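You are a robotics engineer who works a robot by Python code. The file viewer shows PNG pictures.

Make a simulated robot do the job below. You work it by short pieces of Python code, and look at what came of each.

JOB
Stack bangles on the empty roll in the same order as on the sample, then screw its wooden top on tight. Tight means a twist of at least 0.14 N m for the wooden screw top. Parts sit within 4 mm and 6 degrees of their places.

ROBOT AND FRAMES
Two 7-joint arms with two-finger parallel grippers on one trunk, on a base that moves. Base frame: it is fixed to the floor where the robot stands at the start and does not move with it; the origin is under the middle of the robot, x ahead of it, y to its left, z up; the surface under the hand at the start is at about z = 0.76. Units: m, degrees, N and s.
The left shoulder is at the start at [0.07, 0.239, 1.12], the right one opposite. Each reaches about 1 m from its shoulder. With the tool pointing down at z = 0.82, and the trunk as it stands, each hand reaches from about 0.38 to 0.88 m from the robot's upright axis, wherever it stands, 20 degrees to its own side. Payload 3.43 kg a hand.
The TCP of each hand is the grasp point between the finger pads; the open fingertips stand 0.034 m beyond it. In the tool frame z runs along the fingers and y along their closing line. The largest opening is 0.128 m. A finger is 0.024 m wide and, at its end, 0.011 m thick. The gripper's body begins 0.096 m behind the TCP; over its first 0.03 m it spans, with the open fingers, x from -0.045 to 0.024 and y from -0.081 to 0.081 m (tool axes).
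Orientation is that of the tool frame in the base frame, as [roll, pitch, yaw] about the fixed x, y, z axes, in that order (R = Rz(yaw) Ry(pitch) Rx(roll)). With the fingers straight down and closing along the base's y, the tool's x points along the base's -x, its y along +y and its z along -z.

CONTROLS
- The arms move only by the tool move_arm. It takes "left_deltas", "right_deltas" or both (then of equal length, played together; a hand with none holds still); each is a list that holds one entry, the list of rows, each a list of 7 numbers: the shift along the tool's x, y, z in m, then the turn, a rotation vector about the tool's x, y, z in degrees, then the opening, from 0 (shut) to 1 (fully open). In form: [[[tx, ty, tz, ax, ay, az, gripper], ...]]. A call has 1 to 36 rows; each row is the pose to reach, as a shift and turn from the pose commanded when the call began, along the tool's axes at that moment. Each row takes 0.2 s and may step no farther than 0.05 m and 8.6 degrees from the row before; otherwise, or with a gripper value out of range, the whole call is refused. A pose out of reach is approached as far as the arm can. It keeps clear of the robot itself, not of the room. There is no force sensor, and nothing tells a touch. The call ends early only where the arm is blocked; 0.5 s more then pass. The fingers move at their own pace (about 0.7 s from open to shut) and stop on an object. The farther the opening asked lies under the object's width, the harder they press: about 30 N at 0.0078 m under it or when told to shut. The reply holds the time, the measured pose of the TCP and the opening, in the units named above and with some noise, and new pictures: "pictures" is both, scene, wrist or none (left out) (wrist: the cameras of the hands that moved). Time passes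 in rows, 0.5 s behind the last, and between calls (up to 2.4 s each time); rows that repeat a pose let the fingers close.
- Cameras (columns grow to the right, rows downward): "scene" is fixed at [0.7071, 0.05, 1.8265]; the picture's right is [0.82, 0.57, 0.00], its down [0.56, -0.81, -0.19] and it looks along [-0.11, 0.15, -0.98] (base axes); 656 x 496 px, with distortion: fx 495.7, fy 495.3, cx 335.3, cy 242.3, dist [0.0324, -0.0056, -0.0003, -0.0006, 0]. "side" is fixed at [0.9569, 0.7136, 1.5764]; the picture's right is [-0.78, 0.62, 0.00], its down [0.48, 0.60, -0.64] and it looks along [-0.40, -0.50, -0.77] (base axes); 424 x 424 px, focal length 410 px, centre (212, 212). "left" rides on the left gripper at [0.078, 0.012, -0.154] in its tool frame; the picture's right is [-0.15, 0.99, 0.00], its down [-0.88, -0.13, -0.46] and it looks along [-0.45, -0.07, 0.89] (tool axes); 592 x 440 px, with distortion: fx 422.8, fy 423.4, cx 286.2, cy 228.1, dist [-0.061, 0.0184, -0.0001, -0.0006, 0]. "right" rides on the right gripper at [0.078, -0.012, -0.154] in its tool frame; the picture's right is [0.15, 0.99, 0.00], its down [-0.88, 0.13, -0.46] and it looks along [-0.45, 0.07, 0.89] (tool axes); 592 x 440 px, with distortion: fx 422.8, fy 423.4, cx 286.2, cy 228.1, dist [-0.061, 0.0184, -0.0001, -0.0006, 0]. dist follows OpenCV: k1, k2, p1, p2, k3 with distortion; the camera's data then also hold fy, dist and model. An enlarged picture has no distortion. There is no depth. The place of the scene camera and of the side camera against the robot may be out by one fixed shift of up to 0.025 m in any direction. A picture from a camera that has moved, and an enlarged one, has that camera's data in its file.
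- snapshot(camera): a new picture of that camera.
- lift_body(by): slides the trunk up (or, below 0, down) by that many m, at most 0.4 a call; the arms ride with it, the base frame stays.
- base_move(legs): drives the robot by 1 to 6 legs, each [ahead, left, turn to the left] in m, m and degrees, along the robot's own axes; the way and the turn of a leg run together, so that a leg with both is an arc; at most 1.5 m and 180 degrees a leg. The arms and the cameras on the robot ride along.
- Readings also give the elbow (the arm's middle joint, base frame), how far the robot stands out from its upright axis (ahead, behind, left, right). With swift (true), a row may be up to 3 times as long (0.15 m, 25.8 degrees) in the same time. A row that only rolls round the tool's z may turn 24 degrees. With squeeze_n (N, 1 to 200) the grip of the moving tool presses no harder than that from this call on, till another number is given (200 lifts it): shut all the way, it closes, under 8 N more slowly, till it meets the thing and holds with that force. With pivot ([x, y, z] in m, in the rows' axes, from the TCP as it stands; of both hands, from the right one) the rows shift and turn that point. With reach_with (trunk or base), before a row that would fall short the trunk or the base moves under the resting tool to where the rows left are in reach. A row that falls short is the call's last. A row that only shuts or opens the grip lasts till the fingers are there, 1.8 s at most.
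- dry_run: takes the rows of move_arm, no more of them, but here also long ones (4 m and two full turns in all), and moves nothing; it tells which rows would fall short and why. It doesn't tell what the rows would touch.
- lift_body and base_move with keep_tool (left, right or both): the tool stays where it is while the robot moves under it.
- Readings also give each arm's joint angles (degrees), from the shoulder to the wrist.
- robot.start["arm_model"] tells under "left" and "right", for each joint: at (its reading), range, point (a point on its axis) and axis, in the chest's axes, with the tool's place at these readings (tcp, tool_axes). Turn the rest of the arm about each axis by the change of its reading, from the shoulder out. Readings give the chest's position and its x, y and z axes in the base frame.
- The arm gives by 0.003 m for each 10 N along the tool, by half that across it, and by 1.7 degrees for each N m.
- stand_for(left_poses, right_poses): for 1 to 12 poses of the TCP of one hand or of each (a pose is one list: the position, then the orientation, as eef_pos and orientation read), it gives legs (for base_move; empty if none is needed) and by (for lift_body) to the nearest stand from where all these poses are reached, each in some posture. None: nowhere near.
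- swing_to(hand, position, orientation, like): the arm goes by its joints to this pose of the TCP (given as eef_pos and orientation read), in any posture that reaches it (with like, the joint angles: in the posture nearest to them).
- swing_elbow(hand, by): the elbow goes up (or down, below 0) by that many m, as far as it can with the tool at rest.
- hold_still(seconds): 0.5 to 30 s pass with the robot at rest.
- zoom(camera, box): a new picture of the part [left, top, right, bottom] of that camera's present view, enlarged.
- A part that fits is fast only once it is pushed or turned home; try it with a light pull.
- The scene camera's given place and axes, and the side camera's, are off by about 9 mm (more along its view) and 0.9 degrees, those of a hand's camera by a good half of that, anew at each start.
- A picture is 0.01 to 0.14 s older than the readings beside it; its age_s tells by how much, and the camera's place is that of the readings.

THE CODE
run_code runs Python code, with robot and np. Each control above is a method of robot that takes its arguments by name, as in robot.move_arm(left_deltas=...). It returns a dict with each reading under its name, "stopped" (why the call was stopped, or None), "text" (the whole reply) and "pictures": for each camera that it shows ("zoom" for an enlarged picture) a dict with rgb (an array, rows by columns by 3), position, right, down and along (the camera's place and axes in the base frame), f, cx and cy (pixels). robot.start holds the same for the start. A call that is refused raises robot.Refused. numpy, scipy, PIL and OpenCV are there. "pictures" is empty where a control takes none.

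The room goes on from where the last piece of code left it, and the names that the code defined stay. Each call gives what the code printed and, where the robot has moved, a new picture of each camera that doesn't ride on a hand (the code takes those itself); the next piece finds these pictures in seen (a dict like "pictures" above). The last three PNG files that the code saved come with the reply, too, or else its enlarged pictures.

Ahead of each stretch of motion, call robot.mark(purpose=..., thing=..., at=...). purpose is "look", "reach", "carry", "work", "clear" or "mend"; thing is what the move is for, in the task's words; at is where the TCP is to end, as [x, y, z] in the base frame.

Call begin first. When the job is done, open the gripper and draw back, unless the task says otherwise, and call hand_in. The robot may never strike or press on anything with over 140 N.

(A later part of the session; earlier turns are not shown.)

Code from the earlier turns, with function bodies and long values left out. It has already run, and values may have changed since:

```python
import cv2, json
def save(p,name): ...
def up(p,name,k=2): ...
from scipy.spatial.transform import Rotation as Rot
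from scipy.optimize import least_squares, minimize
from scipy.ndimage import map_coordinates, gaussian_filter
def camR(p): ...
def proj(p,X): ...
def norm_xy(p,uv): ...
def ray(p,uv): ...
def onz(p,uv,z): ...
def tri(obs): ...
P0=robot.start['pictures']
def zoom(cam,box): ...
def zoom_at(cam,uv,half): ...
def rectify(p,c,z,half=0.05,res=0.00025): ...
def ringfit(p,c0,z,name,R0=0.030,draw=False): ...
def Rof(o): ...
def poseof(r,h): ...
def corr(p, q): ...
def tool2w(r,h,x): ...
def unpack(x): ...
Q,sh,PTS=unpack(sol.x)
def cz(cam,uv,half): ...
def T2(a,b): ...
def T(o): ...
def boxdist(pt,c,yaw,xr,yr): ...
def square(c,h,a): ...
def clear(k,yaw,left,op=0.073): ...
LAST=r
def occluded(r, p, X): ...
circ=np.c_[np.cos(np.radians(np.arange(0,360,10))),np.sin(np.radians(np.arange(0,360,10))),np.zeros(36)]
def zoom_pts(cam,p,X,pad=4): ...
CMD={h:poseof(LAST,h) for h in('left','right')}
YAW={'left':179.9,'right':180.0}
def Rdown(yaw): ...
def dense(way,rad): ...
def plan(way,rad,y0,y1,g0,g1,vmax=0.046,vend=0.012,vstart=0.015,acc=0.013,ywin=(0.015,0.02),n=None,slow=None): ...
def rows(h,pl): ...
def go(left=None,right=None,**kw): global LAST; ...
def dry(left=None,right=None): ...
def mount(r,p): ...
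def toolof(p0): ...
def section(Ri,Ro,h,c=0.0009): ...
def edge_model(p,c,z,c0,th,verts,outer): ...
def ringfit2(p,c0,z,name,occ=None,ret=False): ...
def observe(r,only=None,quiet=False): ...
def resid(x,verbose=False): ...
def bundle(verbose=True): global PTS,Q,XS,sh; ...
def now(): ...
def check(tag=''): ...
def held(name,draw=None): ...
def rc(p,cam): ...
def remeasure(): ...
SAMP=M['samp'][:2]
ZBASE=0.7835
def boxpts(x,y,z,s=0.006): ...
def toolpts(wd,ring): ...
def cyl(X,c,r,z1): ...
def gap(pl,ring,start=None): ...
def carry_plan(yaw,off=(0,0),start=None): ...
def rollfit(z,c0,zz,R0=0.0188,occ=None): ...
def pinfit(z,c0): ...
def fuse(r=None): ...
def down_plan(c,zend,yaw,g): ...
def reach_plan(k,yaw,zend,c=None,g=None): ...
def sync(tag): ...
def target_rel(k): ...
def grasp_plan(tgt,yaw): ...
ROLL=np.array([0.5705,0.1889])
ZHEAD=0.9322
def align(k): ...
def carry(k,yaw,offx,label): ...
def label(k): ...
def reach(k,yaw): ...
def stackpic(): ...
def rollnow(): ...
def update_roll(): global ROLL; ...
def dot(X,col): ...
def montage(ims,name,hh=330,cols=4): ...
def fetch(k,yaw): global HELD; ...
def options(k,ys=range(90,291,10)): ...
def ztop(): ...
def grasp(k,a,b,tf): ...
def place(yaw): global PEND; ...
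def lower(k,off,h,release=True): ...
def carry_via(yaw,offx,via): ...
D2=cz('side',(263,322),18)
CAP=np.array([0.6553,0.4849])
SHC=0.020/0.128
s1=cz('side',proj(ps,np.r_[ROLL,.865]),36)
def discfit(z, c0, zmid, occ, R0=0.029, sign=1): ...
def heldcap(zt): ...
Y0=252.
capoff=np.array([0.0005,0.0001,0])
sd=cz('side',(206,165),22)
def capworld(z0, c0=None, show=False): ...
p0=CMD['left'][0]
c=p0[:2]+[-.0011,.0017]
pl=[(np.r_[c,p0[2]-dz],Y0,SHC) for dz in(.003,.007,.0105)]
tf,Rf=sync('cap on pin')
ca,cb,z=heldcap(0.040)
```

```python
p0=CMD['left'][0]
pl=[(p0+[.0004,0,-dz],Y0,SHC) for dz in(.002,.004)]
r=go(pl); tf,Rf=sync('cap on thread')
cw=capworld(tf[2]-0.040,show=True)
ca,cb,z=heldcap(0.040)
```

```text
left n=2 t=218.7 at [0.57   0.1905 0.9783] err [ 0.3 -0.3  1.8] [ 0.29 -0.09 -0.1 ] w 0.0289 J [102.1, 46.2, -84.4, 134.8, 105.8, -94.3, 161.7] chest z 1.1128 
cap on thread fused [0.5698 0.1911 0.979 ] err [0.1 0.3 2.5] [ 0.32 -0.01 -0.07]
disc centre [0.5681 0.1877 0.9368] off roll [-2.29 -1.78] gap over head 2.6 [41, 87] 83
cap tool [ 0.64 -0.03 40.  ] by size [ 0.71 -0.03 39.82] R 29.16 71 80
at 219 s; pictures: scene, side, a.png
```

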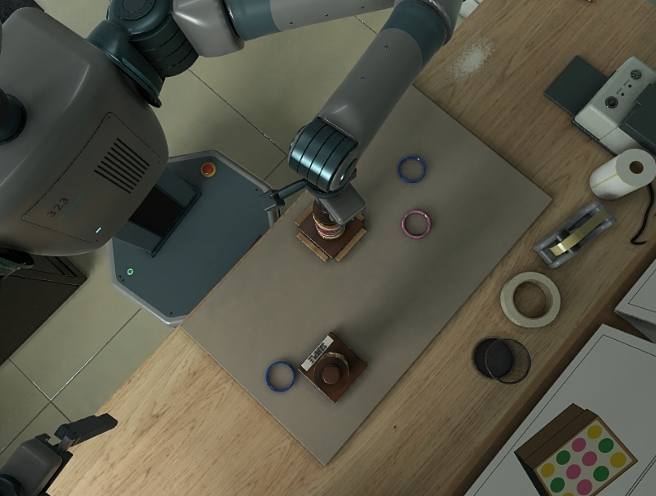

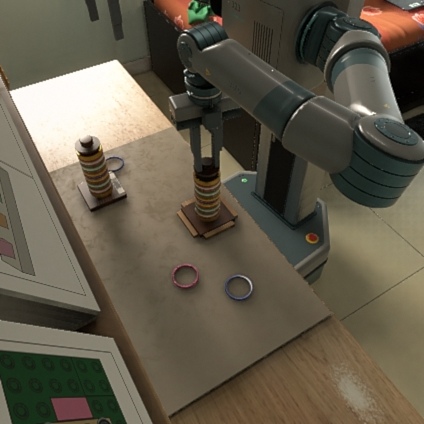

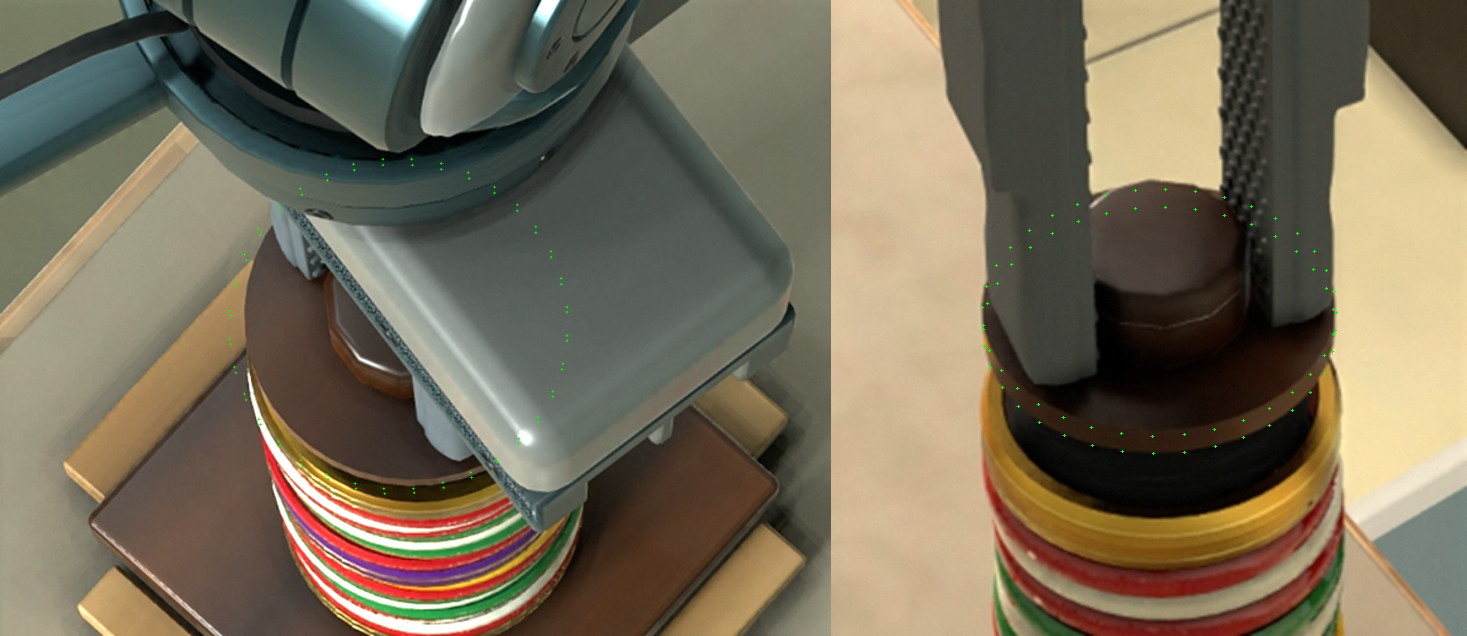

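```python
capoff=np.array([0.0006,0,0])
AX=CMD['left'][0][:2]+(Rdown(Y0)@capoff)[:2]
def turn_plan(deg,dz,g=SHC,step=20.,off=None,ax=None):
    off=capoff if off is None else off; ax=AX if ax is None else ax
    n=int(np.ceil(abs(deg)/step)); y0=YAW['left']; z0=CMD['left'][0][2]
    return [(np.r_[ax-(Rdown(y0+deg*u)@off)[:2],z0+dz*u],y0+deg*u,g) for u in np.arange(1,n+1)/n]
def rimz(show=None):
    # height of the disc's near lower rim in the side picture, the top taken as centred on the roll
    p=cz('side',(206,170),24); dv=p['position'][:2]-ROLL; a0=np.arctan2(dv[1],dv[0]); zz=np.arange(.925,.955,.00005); prof=[]
    for a in a0+np.radians(np.arange(-25,26,2.5)):
        X=np.c_[np.tile(ROLL+.02913*np.array([np.cos(a),np.sin(a)]),(len(zz),1)),zz]; uv=proj(p,X).astype(np.float32)
        prof.append(cv2.remap(p['rgb'].astype(np.float32),uv[:,:1],uv[:,1:],cv2.INTER_LINEAR)[:,0])
    pr=np.median(prof,0); s=gaussian_filter(pr[:,0]-pr[:,2],3); g=np.gradient(s); m=(zz>ZHEAD-.002)&(zz<ZHEAD+.012)
    zr=zz[m][g[m].argmax()]; print('rim gap %.2f mm'%((zr-ZHEAD)*1e3)); return zr,p
zr,p_a=rimz()
robot.mark(purpose='work',thing='wooden top (screw on)',at=[float(ROLL[0]),float(ROLL[1]),0.974])
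pl=turn_plan(-160,-0.001)
try: r=go(pl)
except robot.Refused as e: print('refused',e)
tf,Rf=sync('turned'); zr,p_b=rimz(); ca,cb,z=heldcap(0.040)
montage([p_a,p_b,z],'a.png',440,3)
```

```text
rim gap 5.70 mm
left n=8 t=220.8 at [0.5687 0.1897 0.9787] err [-0.8  0.1  3.2] [-0.19 -0.21  0.6 ] w 0.0289 J [94.7, 45.4, -75.2, 135.1, 105.0, -100.1, 4.1] chest z 1.112 
turned fused [0.5692 0.1889 0.9792] err [-0.4 -0.7  3.7] [-0.18 -0.22  0.58]
rim gap 5.15 mm
cap tool [ 0.57  0.14 40.  ] by size [ 0.57  0.13 40.01] R 29.13 59 80
at 221 s; pictures: scene, side, a.png
```

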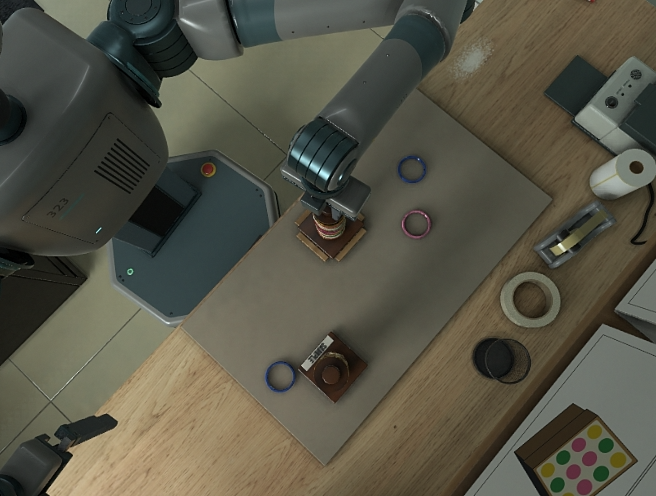

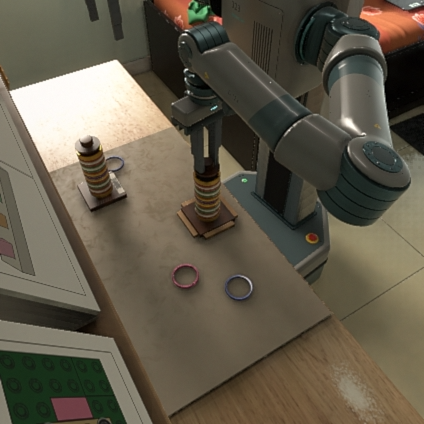

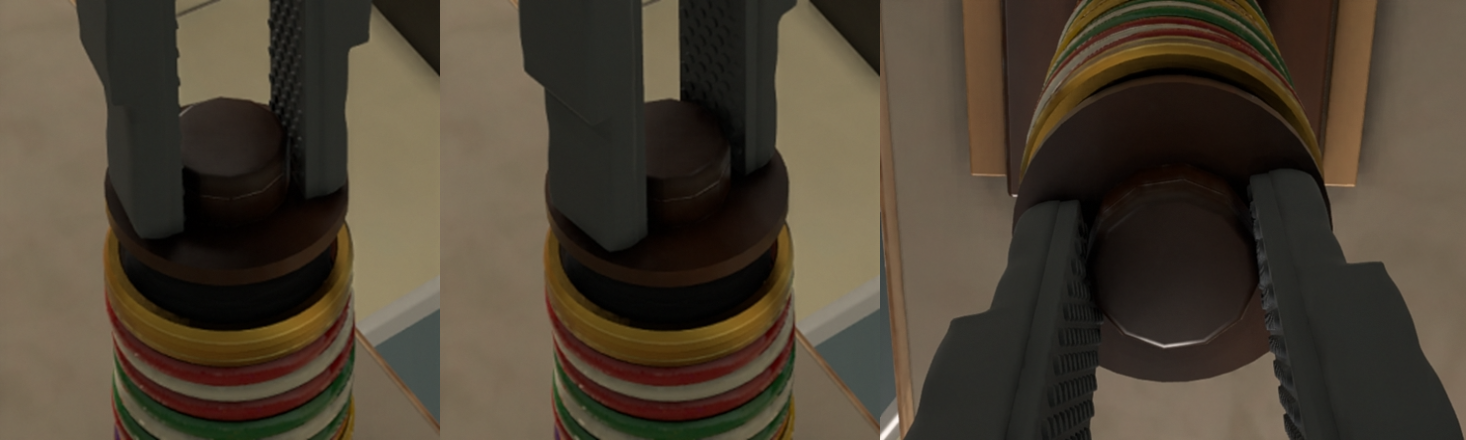

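```python
pl=turn_plan(-168,-0.0007,step=21); print(dry(pl))
r=go(pl); tf,Rf=sync('turned'); zr,p_c=rimz(); ca,cb,z=heldcap(0.040)
montage([p_b,p_c,z],'a.png',440,3)
```

```text
every row is in reach
left n=8 t=223.0 at [0.5692 0.1912 0.977 ] err [-0.1  0.4  2.2] [0.07 0.12 0.3 ] w 0.0289 J [93.1, 45.2, -73.2, 134.7, 105.2, -101.8, -164.1] chest z 1.1111 
turned fused [0.5701 0.192  0.9783] err [0.7 1.2 3.5] [0.08 0.2  0.29]
rim gap 4.20 mm
cap tool [ 0.6   0.01 40.  ] by size [ 0.7   0.02 39.73] R 29.17 69 80
at 223 s; pictures: scene, side, a.png
```

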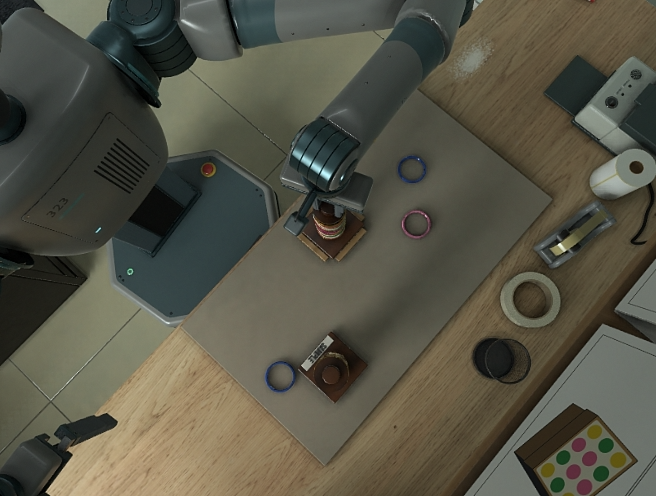

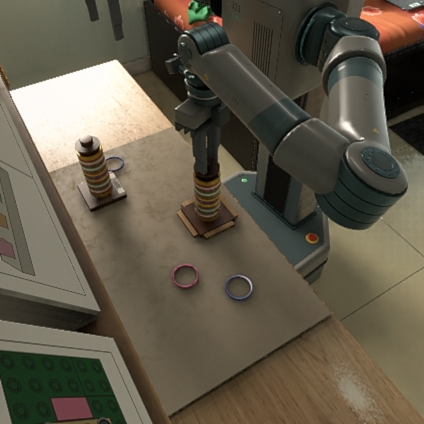

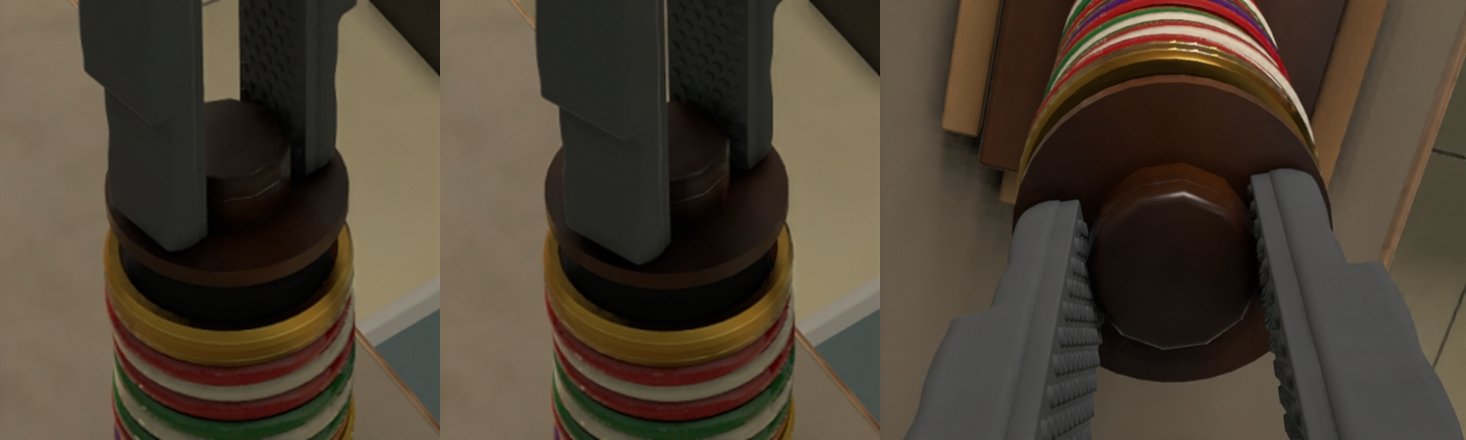

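```python
def rows(h,pl):
    t0,R0=CMD[h]; out=[]; last=0
    for p,y,g in pl:
        R=y if np.ndim(y)==2 else Rdown(y); Rr=R0.T@R
        rv=np.degrees(Rot.from_matrix(Rr).as_rotvec())
        if np.ndim(y)==0 and abs(y-YAW[h])>150: rv=np.array([0,0,-(y-YAW[h])])
        out.append([float(v) for v in np.r_[R0.T@(p-t0),rv,g]])
    return out
# the same rim measure on the sample, for the fully seated height
R_save=ROLL.copy(); ps_=cz('side',proj(corr(P0['side'],Q['side']),np.r_[SAMP,.935]),24)
dv=ps_['position'][:2]-SAMP; a0=np.arctan2(dv[1],dv[0]); zz=np.arange(.925,.945,.0001)
pr=np.median([cv2.remap(ps_['rgb'].astype(np.float32),*[u[:,None].copy() for u in proj(ps_,np.c_[np.tile(SAMP+.02913*np.array([np.cos(a),np.sin(a)]),(len(zz),1)),zz]).astype(np.float32).T],cv2.INTER_LINEAR)[:,0] for a in a0+np.radians(np.arange(-20,21,2.5))],0)
s_=gaussian_filter(pr[:,0]-pr[:,2],2); m=(zz>.929)&(zz<.9355); print('sample rim',zz[m][np.gradient(s_)[m].argmax()]-ZHEAD)
OPK=0.042/0.128
def rewind(deg=330,dz=0.0):
    p0=CMD['left'][0]; y0=YAW['left']; ax=AX
    n=int(np.ceil(deg/23.8)); pl=[(p0+[0,0,.0005],y0,OPK)]
    for i in range(1,n+1):
        up_=0.004 if i<n-1 else (0.002 if i<n else 0)
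        pl.append((np.r_[ax,p0[2]+dz+up_],y0+deg*i/n,OPK))
    return pl
pl=rewind(330,0.0015); print(dry(pl))
pl+=[(pl[-1][0],pl[-1][1],SHC)]
r=go(pl); tf,Rf=sync('regrip'); zr,p_d=rimz(); ca,cb,z=heldcap(tf[2]-(zr+.002))
montage([p_c,p_d,z],'a.png',440,3)
```

```text
sample rim 0.0007999999999991347
every row is in reach
Traceback (most recent call last):
  File "code69", line 25, in <module>
    r=go(pl); tf,Rf=sync('regrip'); zr,p_d=rimz(); ca,cb,z=heldcap(tf[2]-(zr+.002))
  File "code17", line 36, in go
    r=robot.move_arm(**a,**kw); LAST=r
Refused: row 2 steps farther than a row can; nothing moved
at 223 s; pictures: scene, side, 632_zoom.png
```

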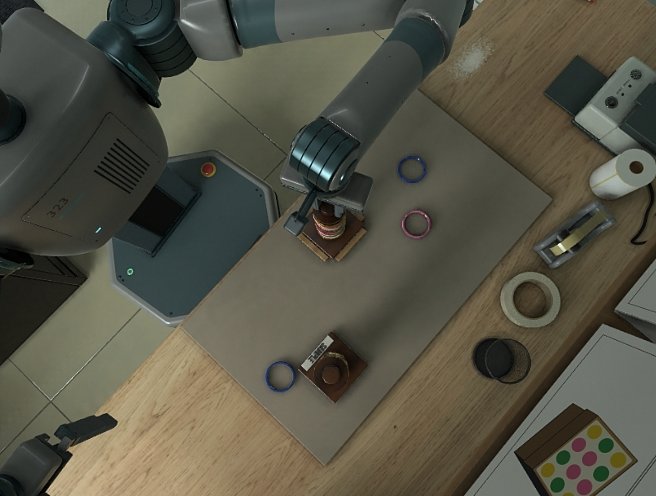

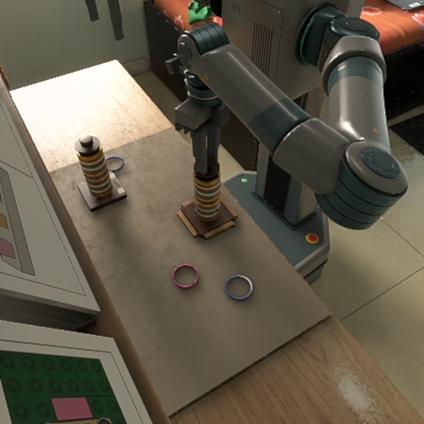

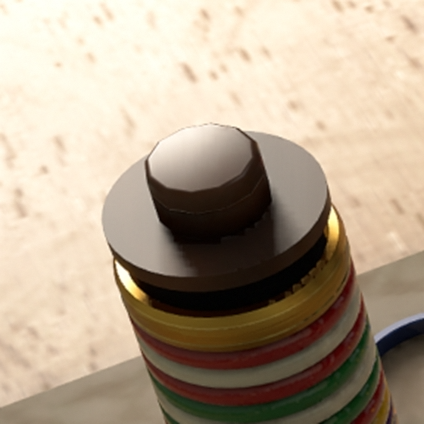

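```python
def rewind(deg=330,dz=0.002):
    p0=CMD['left'][0]; y0=YAW['left']; ax=AX
    pl=[(p0,y0,OPK),(np.r_[ax,p0[2]+dz+.0024],y0+8,OPK)]; n=int(np.ceil((deg-8)/23.5))
    for i in range(1,n+1):
        pl.append((np.r_[ax,p0[2]+dz+min(.0024,.0006*(n-i))],y0+8+(deg-8)*i/n,OPK))
    return pl+[(pl[-1][0],pl[-1][1],SHC)]
r=go(rewind(330)); tf,Rf=sync('regrip'); zr,p_d=rimz(); ca,cb,z=heldcap(tf[2]-(zr+.0015))
montage([p_c,p_d,z],'a.png',440,3)
```

```text
left n=17 t=228.0 at [0.5688 0.1908 0.9773] err [-0.7  0.6  0.5] [ 0.1  -0.03  0.1 ] w 0.0294 J [116.7, 45.7, -102.6, 135.1, 107.7, -82.0, 160.4] chest z 1.1126 
regrip fused [0.5693 0.1909 0.9777] err [-0.2  0.6  0.9] [ 0.08 -0.04  0.1 ]
rim gap 4.70 mm
cap tool [ 0.09 -0.02 39.26] by size [ 0.   -0.03 39.48] R 29.10 68 78
at 228 s; pictures: scene, side, a.png
```

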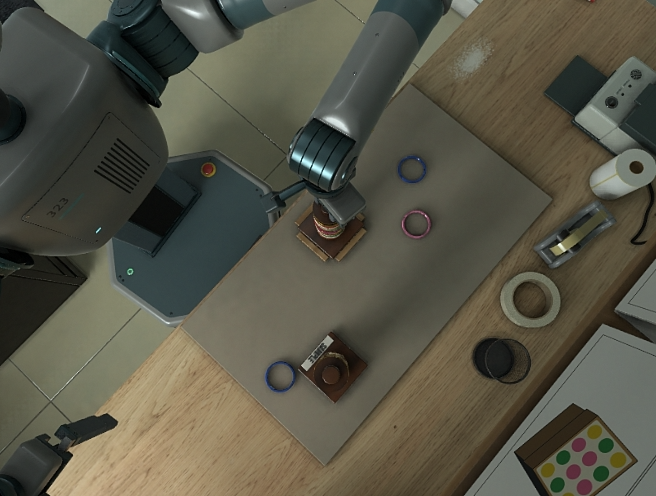

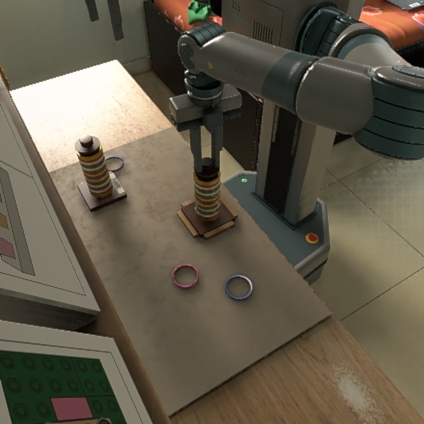

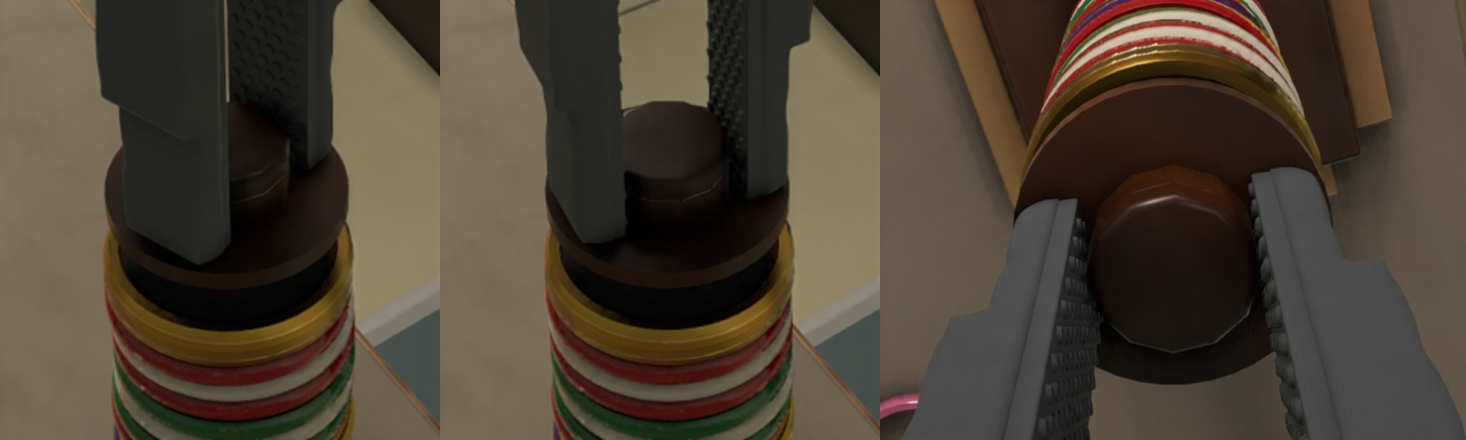

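```python
def relgap():
    # the rim's lower edge against the top gold bangle's inner edge, side picture, in mm of height
    p=cz('side',(206,170),24); dv=p['position'][:2]-ROLL; a0=np.arctan2(dv[1],dv[0]); zz=np.arange(.912,.955,.00005); prof=[]
    for a in a0+np.radians(np.arange(-20,21,2.)):
        X=np.c_[np.tile(ROLL+.02913*np.array([np.cos(a),np.sin(a)]),(len(zz),1)),zz]; uv=proj(p,X).astype(np.float32)
        prof.append(cv2.remap(p['rgb'].astype(np.float32),uv[:,:1],uv[:,1:],cv2.INTER_LINEAR)[:,0])
    return relgap_from(np.mean(prof,0),zz),p
def relgap_from(pr,zz):
    g=np.gradient(gaussian_filter(pr[:,0]-pr[:,2],4)); m=(zz>ZHEAD-.002)&(zz<ZHEAD+.012); m2=(zz>.919)&(zz<.929)
    zr=zz[m][g[m].argmax()]; zg=zz[m2][g[m2].argmin()]; print('rim %.2f gold %.2f diff %.2f'%((zr-ZHEAD)*1e3,(zg-ZHEAD)*1e3,(zr-zg)*1e3)); return zr
def relgap_pic(p):
    dv=p['position'][:2]-ROLL; a0=np.arctan2(dv[1],dv[0]); zz=np.arange(.912,.955,.00005); prof=[]
    for a in a0+np.radians(np.arange(-20,21,2.)):
        X=np.c_[np.tile(ROLL+.02913*np.array([np.cos(a),np.sin(a)]),(len(zz),1)),zz]; uv=proj(p,X).astype(np.float32)
        prof.append(cv2.remap(p['rgb'].astype(np.float32),uv[:,:1],uv[:,1:],cv2.INTER_LINEAR)[:,0])
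    return relgap_from(np.mean(prof,0),zz)
for p_ in(p_a,p_b,p_c,p_d): relgap_pic(p_)
capoff=np.zeros(3)
pl=turn_plan(-330,-0.0028,step=22)
r=go(pl); tf,Rf=sync('turned'); zr,p_e=relgap(); ca,cb,z=heldcap(0.0395)
montage([p_d,p_e,z],'a.png',440,3)
```

```text
rim 5.70 gold -9.45 diff 15.15
rim 5.15 gold -9.45 diff 14.60
rim 4.45 gold -9.55 diff 14.00
rim 4.75 gold -9.05 diff 13.80
left n=15 t=231.6 at [0.5702 0.1914 0.9754] err [0.7 1.2 1.4] [-0.07 -0.12 -0.1 ] w 0.0294 J [93.5, 45.3, -73.8, 135.1, 104.9, -101.1, -164.4] chest z 1.1114 
turned fused [0.5699 0.1916 0.9762] err [0.4 1.4 2.2] [-0.08 -0.04 -0.06]
rim 3.55 gold -9.10 diff 12.65
cap tool [-0.03 -0.01 39.5 ] by size [-0.01 -0.   39.47] R 29.13 68 78
at 232 s; pictures: scene, side, a.png
```

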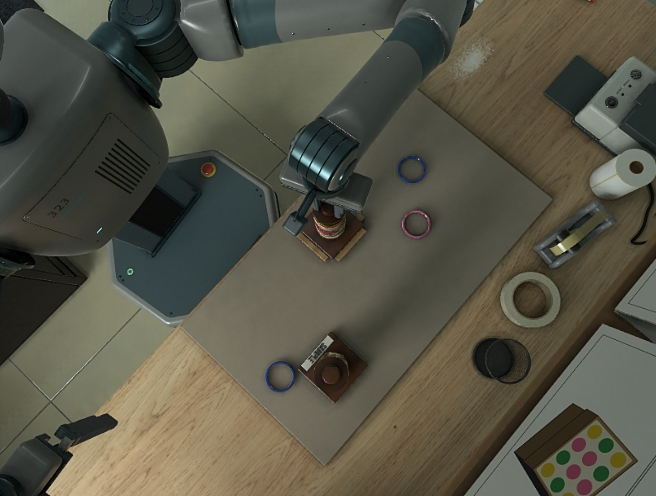

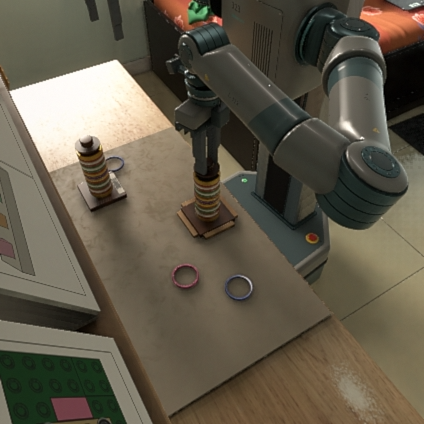

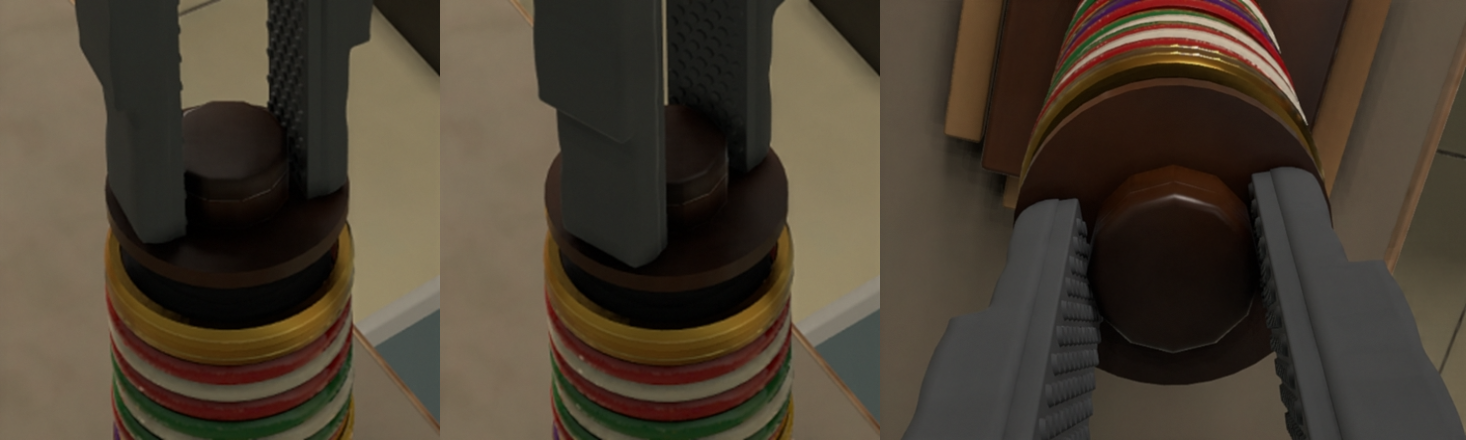

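```python
def rewind(deg=330,dz=0.001):
    p0=CMD['left'][0]; y0=YAW['left']; ax=AX
    pl=[(p0,y0,OPK),(np.r_[ax,p0[2]+dz+.0024],y0+8,OPK)]; n=int(np.ceil((deg-14)/23.5))
    for i in range(1,n+1):
        pl.append((np.r_[ax,p0[2]+dz+min(.0024,.0006*(n+1-i))],y0+8+(deg-14)*i/n,OPK))
    pl.append((np.r_[ax,p0[2]+dz],y0+deg,OPK))
    return pl+[(pl[-1][0],pl[-1][1],SHC)]
r=go(rewind(330,0.0013)); tf,Rf=sync('regrip'); zr,p_f=relgap(); ca,cb,z1=heldcap(tf[2]-(zr+.0015))
assert abs(cb[0])<0.002 and 0.028<r['left_grip_width']<0.0305
capoff=np.array([(ca[0]+cb[0])/2,0,0]); AX0=AX.copy(); AX=CMD['left'][0][:2]+(Rdown(YAW['left'])@capoff)[:2]*0.5
r=go(turn_plan(-330,-0.0022,step=22)); tf,Rf=sync('turned'); zr,p_g=relgap(); ca,cb,z=heldcap(0.0395); AX=AX0
montage([z1,p_g,z],'a.png',440,3)
```

```text
left n=18 t=236.6 at [0.5691 0.1906 0.9773] err [-0.4  0.4  2. ] [-0.  -0.   0.2] w 0.0294 J [116.8, 45.8, -103.0, 135.2, 107.6, -81.8, 160.3] chest z 1.114 
regrip fused [0.57   0.1913 0.9779] err [0.5 1.1 2.6] [0.03 0.02 0.2 ]
rim 3.90 gold -8.75 diff 12.65
cap tool [ 0.58 -0.09 40.28] by size [ 0.76 -0.06 39.82] R 29.20 70 80
left n=15 t=240.2 at [0.5688 0.1913 0.9748] err [-0.4  0.7  1.7] [0.15 0.24 0.2 ] w 0.0294 J [92.8, 45.3, -74.0, 135.2, 104.3, -101.2, -164.2] chest z 1.1145 
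turned fused [0.5693 0.1917 0.9754] err [0.1 1.1 2.3] [0.11 0.27 0.12]
rim 2.25 gold -9.20 diff 11.45
cap tool [ 0.87  0.03 39.5 ] by size [ 0.8   0.03 39.69] R 29.10 68 80
at 240 s; pictures: scene, side, a.png
```

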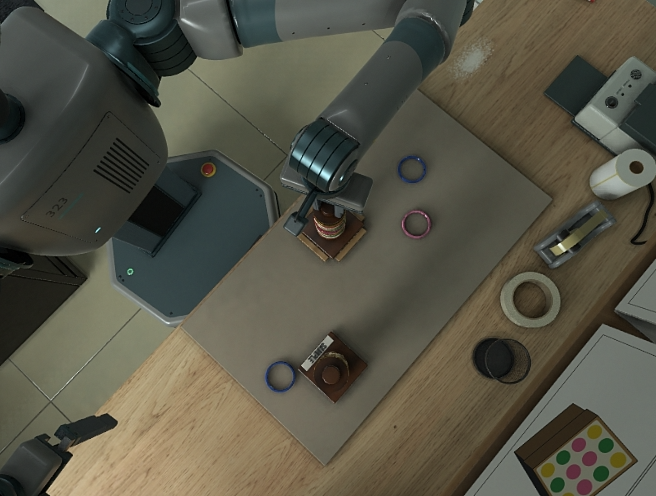

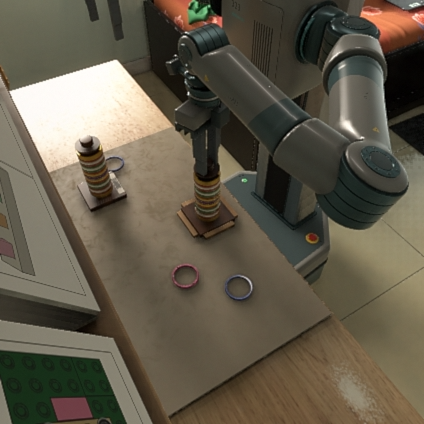

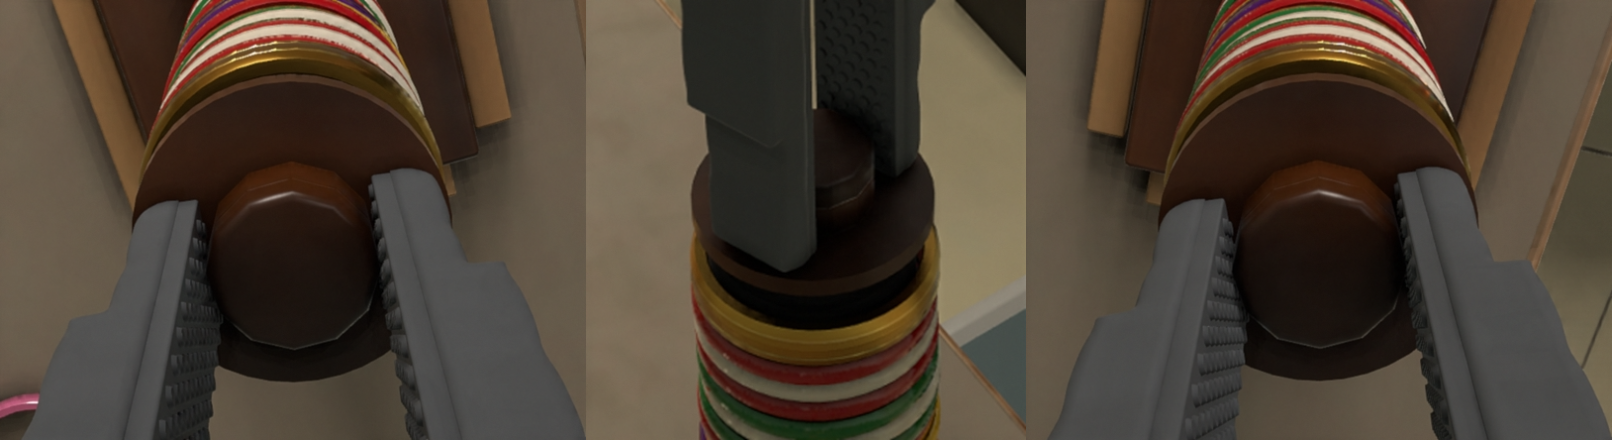

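```python
relgap_pic(s1)
dv=s1['position'][:2]-ROLL; dv/=np.linalg.norm(dv)
Xh,Rh,n=rollfit(s1,ROLL,ZHEAD); print('head in that picture',Xh,Rh,n,'along view %.2f mm'%((Xh[:2]-ROLL)@dv*1e3))
print('elev',np.degrees(np.arctan2(s1['position'][2]-ZHEAD,np.linalg.norm(s1['position'][:2]-ROLL)-.029)))
# rim bias on the loose top lying on the mat
dv=D2['position'][:2]-CAP; a0=np.arctan2(dv[1],dv[0]); zz=np.arange(.76,.785,.0001)
pr=np.mean([cv2.remap(D2['rgb'].astype(np.float32),*[u[:,None].copy() for u in proj(D2,np.c_[np.tile(CAP+.02913*np.array([np.cos(a),np.sin(a)]),(len(zz),1)),zz]).astype(np.float32).T],cv2.INTER_LINEAR)[:,0] for a in a0+np.radians(np.arange(-20,21,2.5))],0)
print(np.c_[zz,pr][60:180:4].round(4))
```

```text
rim 11.65 gold -6.65 diff 18.30
head in that picture [0.5704 0.1894 0.9322] 0.01862536504622909 155 along view -0.09 mm
elev 45.597165593505444
[[ 0.766  29.2629 25.6907 18.3279]
 [ 0.7664 27.2628 24.0532 17.0492]
 [ 0.7668 25.5684 22.7729 15.8354]
 [ 0.7672 24.0388 21.367  14.705 ]
 [ 0.7676 22.6178 20.0468 13.7414]
 [ 0.768  20.9216 18.5398 12.4773]
 [ 0.7684 19.5144 17.1569 11.2525]
 [ 0.7688 18.2779 16.0667 10.3604]
 [ 0.7692 16.8358 14.5507  9.3558]
 [ 0.7696 15.2002 12.4967  7.8109]
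 [ 0.77   12.9416  9.1955  5.18  ]
 [ 0.7704 11.21    6.3823  2.7637]
 [ 0.7708 11.2866  5.3874  1.8808]
 [ 0.7712 12.4535  5.7235  2.0962]
 [ 0.7716 13.9734  6.6326  2.552 ]
 [ 0.772  15.1732  7.3872  2.9885]
 [ 0.7724 17.089   8.6311  3.5927]
 [ 0.7728 18.2932  9.4197  3.8626]
 [ 0.7732 19.4276 10.3795  4.2703]
 [ 0.7736 20.1452 10.8451  4.2739]
 [ 0.774  20.0716 10.5599  3.445 ]
 [ 0.7744 24.175  13.8986  6.3747]
 [ 0.7748 36.4505 24.7281 16.9675]
 [ 0.7752 52.4664 38.8709 31.0175]
 [ 0.7756 63.7102 48.6272 40.6824]
 [ 0.776  67.5914 51.8498 43.6126]
 [ 0.7764 67.0796 51.4434 42.9624]
 [ 0.7768 66.5355 50.8495 42.6643]
 [ 0.7772 66.1687 50.658  42.511 ]
 [ 0.7776 65.9987 50.7118 42.4006]]
at 240 s; pictures: none, as the robot has not moved
```

```python
r=go(rewind(336.5,0.0010)); tf,Rf=sync('regrip'); zr,p_f=relgap(); ca,cb,z1=heldcap(tf[2]-(zr+.0015))
assert abs(cb[0])<0.002 and 0.028<r['left_grip_width']<0.0305
capoff=np.array([(ca[0]+cb[0])/2,0,0]); AX0=AX.copy(); AX=CMD['left'][0][:2]+(Rdown(YAW['left'])@capoff)[:2]*0.5
r=go(turn_plan(-330,-0.0022,step=22)); tf,Rf=sync('turned'); zr,p_g=relgap(); ca,cb,z=heldcap(0.0395); AX=AX0
montage([z1,p_g,z],'a.png',440,3)
```

```text
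left n=18 t=245.2 at [0.5711 0.1899 0.9744] err [ 1.6 -0.3  0.3] [0.21 0.07 0.1 ] w 0.0289 J [117.5, 45.4, -104.3, 135.0, 107.6, -80.9, 166.6] chest z 1.1139 
regrip fused [0.5712 0.1909 0.9749] err [1.7 0.7 0.8] [0.23 0.1  0.13]
rim 2.10 gold -9.65 diff 11.75
cap tool [ 0.22 -0.04 39.13] by size [ 0.17 -0.04 39.26] R 29.11 72 80
left n=15 t=248.8 at [0.5703 0.1916 0.9735] err [0.9 1.3 1.6] [-0.13  0.06 -0.1 ] w 0.0289 J [94.5, 45.8, -76.1, 135.2, 104.4, -99.5, -158.4] chest z 1.1134 
turned fused [0.57   0.1912 0.9739] err [0.6 0.8 2. ] [-0.14  0.1  -0.11]
rim 0.95 gold -9.65 diff 10.60
cap tool [ 0.09  0.04 39.5 ] by size [ 0.11  0.04 39.46] R 29.14 73 79
at 249 s; pictures: scene, side, a.png
```

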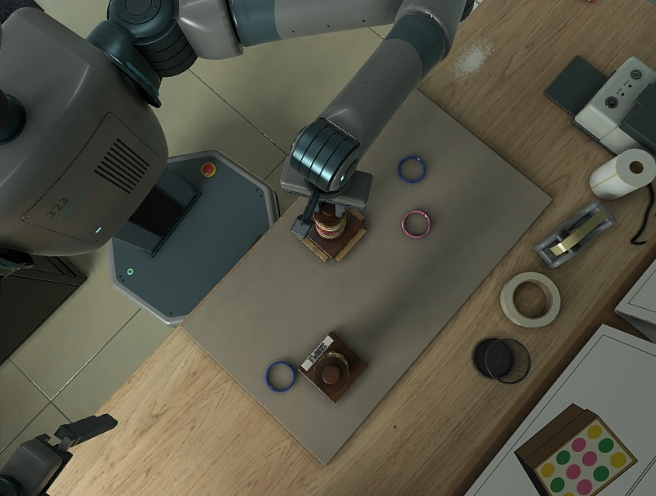

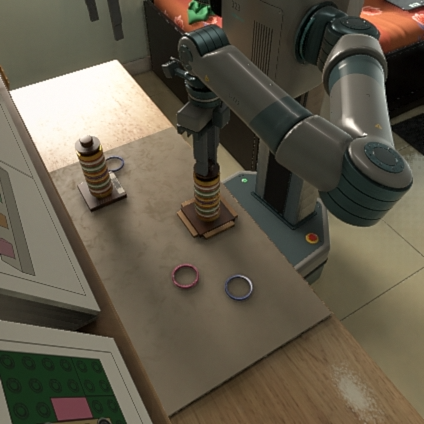

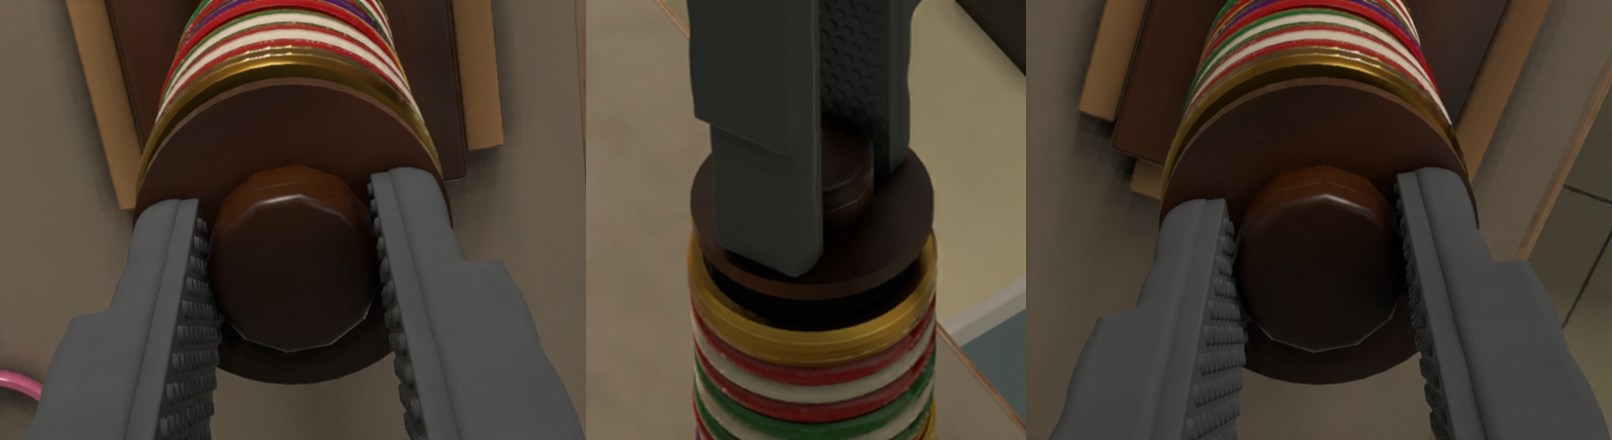

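```python
def knobang(z,zt):
    p0=robot.snapshot(camera='left')['pictures']['left'] if z is None else None
    zc_=z; t,R=TOOLAT
    g=np.log(zc_['rgb'].astype(np.float32).mean(-1)+6); G=cv2.GaussianBlur(g,(0,0),1.2); gm=np.hypot(cv2.Sobel(G,cv2.CV_32F,1,0),cv2.Sobel(G,cv2.CV_32F,0,1))
    th=np.radians(np.arange(125,236,1.)); best=(-1,)
    for ph in np.arange(0,30,.5):
        rho=0.0149*np.cos(np.pi/12)/np.cos(np.radians((np.degrees(th)-ph)%30-15))
        for dx in np.arange(-.0015,.0016,.0001):
            for dy in(-.0002,0,.0002):
                X=t+np.c_[dx+rho*np.cos(th),dy+rho*np.sin(th),np.full(len(th),zt)]@R.T; uv=proj(zc_,X)
                sc=map_coordinates(gm,[uv[:,1],uv[:,0]],order=1).mean()
                if sc>best[0]: best=(sc,ph,dx,dy)
    print('knob vertex at %.1f deg (15 = on flats), score %.2f dx %.1f'%(best[1],best[0],best[2]*1e3)); return best[1]
def standang():
    p=cz('scene',(331,228),41); g=p['rgb'].astype(np.float32); L=np.log(cv2.GaussianBlur(g,(0,0),1.)+8)
    out=[]
    for a in(-97.4,-7.4):   # outward normals of the two edges that face the scene camera
        n=np.array([np.cos(np.radians(a)),np.sin(np.radians(a))]); u=np.array([-n[1],n[0]]); ss=np.arange(-.044,.0441,.001); rr=np.arange(.045,.0515,.00005)
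        X=np.concatenate([ROLL+ss[:,None,None]*u+rr[None,:,None]*n,np.full((len(ss),len(rr),1),ZBASE)],-1); uv=proj(p,X).astype(np.float32)
        P_=cv2.remap(L.mean(-1),uv[...,0],uv[...,1],cv2.INTER_LINEAR); e=rr[np.gradient(gaussian_filter(P_,(1,3)),axis=1).argmin(1)]
        s=least_squares(lambda q:q[0]+q[1]*ss-e,[np.median(e),0],loss='cauchy',f_scale=.0001).x; out+=[s[0]*1e3,-np.degrees(s[1])]
    print('stand edges: %.2f mm %.2f deg | %.2f mm %.2f deg'%tuple(out)); return p
def state(tag):
    global TOOLAT
    tf,Rf=sync(tag); zr,ps=relgap(); TOOLAT=now(); ca,cb,z=heldcap(0.0395); knobang(z,0.0395-0.0160); pt=standang(); return [z,ps,pt]
state('before')
r=go(rewind(330,0.0012)); ims=state('regrip')
assert 0.028<r['left_grip_width']<0.0305
capoff=np.zeros(3)
r=go(turn_plan(-110,-0.0012,step=22)); ims2=state('turned 110')
montage(ims+ims2,'a.png',400,3)
```

```text
before fused [0.57   0.1912 0.9739] err [0.6 0.8 2. ] [-0.14  0.1  -0.11]
rim 0.95 gold -9.60 diff 10.55
cap tool [ 0.09  0.04 39.5 ] by size [ 0.12  0.04 39.4 ] R 29.14 73 79
knob vertex at 12.0 deg (15 = on flats), score 1.92 dx -0.2
stand edges: 49.60 mm -0.31 deg | 50.88 mm -0.27 deg
left n=18 t=253.8 at [0.57   0.1921 0.9751] err [0.5 1.9 2. ] [0.11 0.08 0.2 ] w 0.0295 J [117.5, 45.6, -104.5, 135.1, 107.5, -80.8, 166.4] chest z 1.1131 
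regrip fused [0.5706 0.1925 0.975 ] err [1.1 2.2 1.9] [0.12 0.09 0.18]
rim 1.20 gold -9.65 diff 10.85
cap tool [ 2.18  0.01 39.5 ] by size [ 1.81 -0.04 40.46] R 28.99 73 84
knob vertex at 28.0 deg (15 = on flats), score 1.03 dx 1.5
stand edges: 49.71 mm -0.16 deg | 49.09 mm -0.29 deg
left n=5 t=255.5 at [0.5701 0.1888 0.9747] err [ 0.6 -1.4  2.8] [-0.01 -0.22  0.2 ] w 0.0295 J [109.9, 46.3, -95.0, 135.2, 105.9, -86.9, 58.7] chest z 1.1145 
turned 110 fused [0.5709 0.1893 0.9752] err [ 1.4 -1.   3.3] [ 0.07 -0.27  0.15]
rim 1.40 gold -9.10 diff 10.50
cap tool [ 2.09  0.21 39.49] by size [ 1.67  0.15 40.59] R 28.97 66 83
knob vertex at 28.0 deg (15 = on flats), score 0.43 dx 1.5
stand edges: 49.68 mm -0.16 deg | 50.80 mm -0.25 deg
at 256 s; pictures: scene, side, a.png
```

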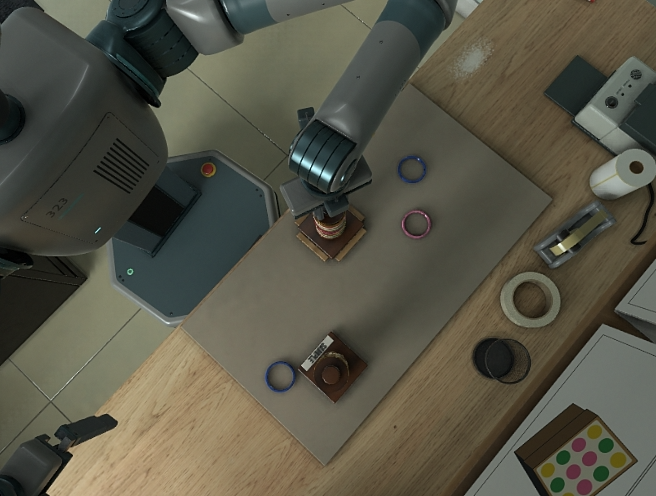

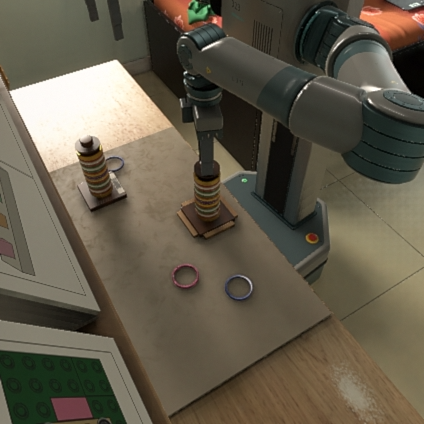

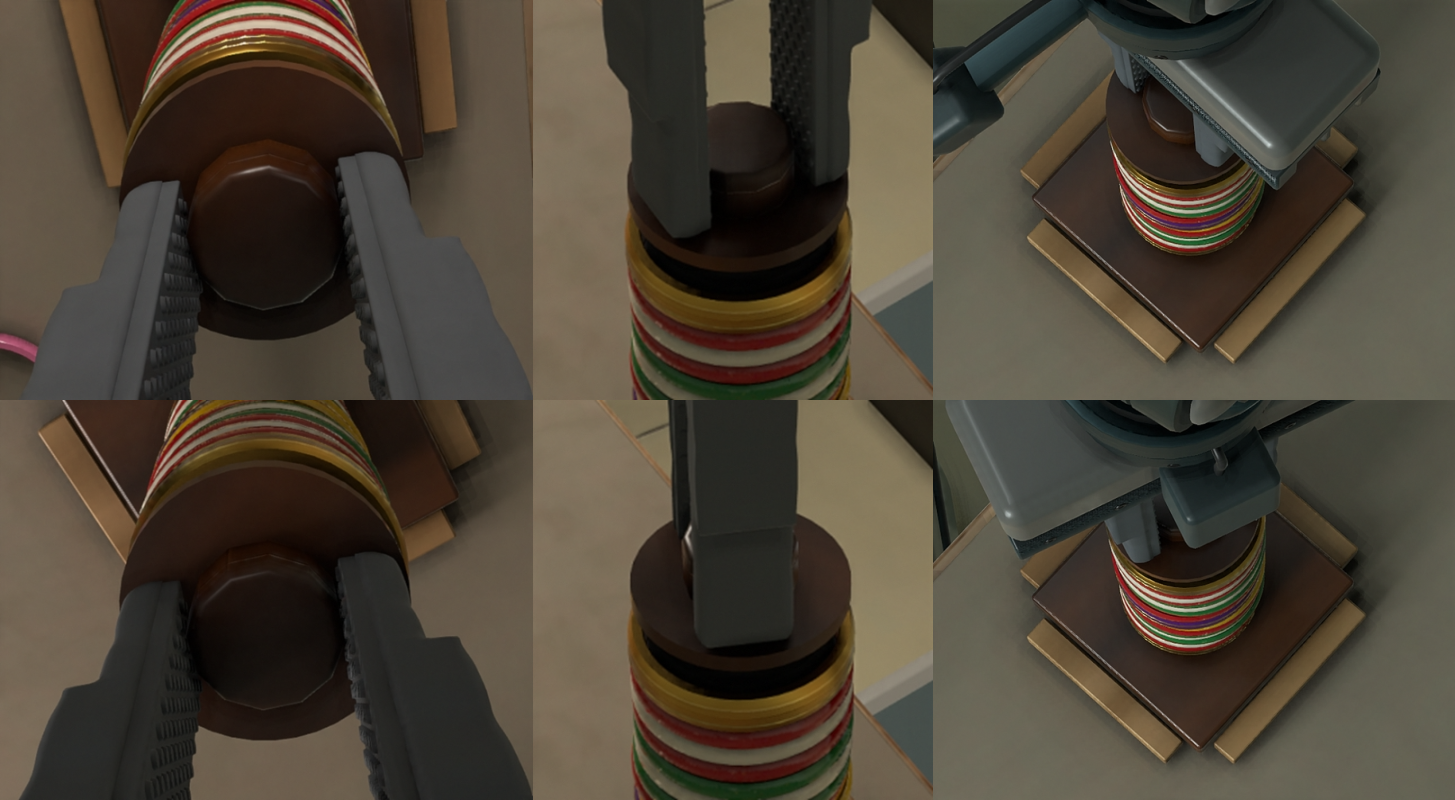

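```python
def knobang(z,zt,x0=0):
    t,R=TOOLAT
    g=np.log(z['rgb'].astype(np.float32).mean(-1)+6); G=cv2.GaussianBlur(g,(0,0),1.2); gm=np.hypot(cv2.Sobel(G,cv2.CV_32F,1,0),cv2.Sobel(G,cv2.CV_32F,0,1))
    th=np.radians(np.arange(125,236,1.)); best=(-1,)
    for ph in np.arange(0,30,.5):
        rho=0.0149*np.cos(np.pi/12)/np.cos(np.radians((np.degrees(th)-ph)%30-15))
        for dx in x0+np.arange(-.0015,.0012,.0001):
            for dy in(-.0002,0,.0002):
                X=t+np.c_[dx+rho*np.cos(th),dy+rho*np.sin(th),np.full(len(th),zt)]@R.T; uv=proj(z,X)
                sc=map_coordinates(gm,[uv[:,1],uv[:,0]],order=1).mean()
                if sc>best[0]: best=(sc,ph,dx,dy)
    print('knob vertex at %.1f deg (15 = on flats), score %.2f dx %.1f'%(best[1],best[0],best[2]*1e3)); return best[1]
def bright(p,k=2.0): return {'rgb':np.clip(255*(p['rgb']/255.*k)**0.75,0,255).astype(np.uint8)}
def state(tag):
    global TOOLAT
    tf,Rf=sync(tag); zr,ps=relgap(); TOOLAT=now(); ca,cb,z=heldcap(0.040); knobang(z,0.040-0.0160,ca[0]); pt=standang(); return [bright(z),ps,pt]
ims=state('now')
AX=np.array([0.5695,0.1899]); capoff=np.array([.0019,0,0])
r=go(turn_plan(-50,-0.0001,step=8.4)[:1]+turn_plan(-50,-0.0001,step=17)); ims2=state('turned 160')
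montage(ims+ims2,'a.png',400,3)
```

```text
now fused [0.5709 0.1893 0.9752] err [ 1.4 -1.   3.3] [ 0.07 -0.27  0.15]
rim 1.40 gold -9.10 diff 10.50
cap tool [ 1.9   0.17 39.99] by size [ 1.67  0.15 40.6 ] R 29.04 66 83
knob vertex at 10.0 deg (15 = on flats), score 1.07 dx 1.8
stand edges: 49.68 mm -0.17 deg | 50.80 mm -0.25 deg
left n=4 t=256.9 at [0.5708 0.1879 0.9729] err [ 1.  -0.1  1.1] [0.  0.  0.3] w 0.0290 J [106.5, 46.2, -90.8, 135.0, 105.7, -89.8, 9.7] chest z 1.113 
turned 160 fused [0.5712 0.1881 0.9735] err [1.4 0.1 1.7] [ 0.05 -0.06  0.27]
rim 1.10 gold -9.30 diff 10.40
cap tool [-0.1   0.01 40.  ] by size [ 0.17  0.04 39.33] R 29.23 63 79
knob vertex at 14.5 deg (15 = on flats), score 1.38 dx -0.2
stand edges: 50.30 mm -0.91 deg | 49.50 mm -1.07 deg
at 257 s; pictures: scene, side, a.png
```

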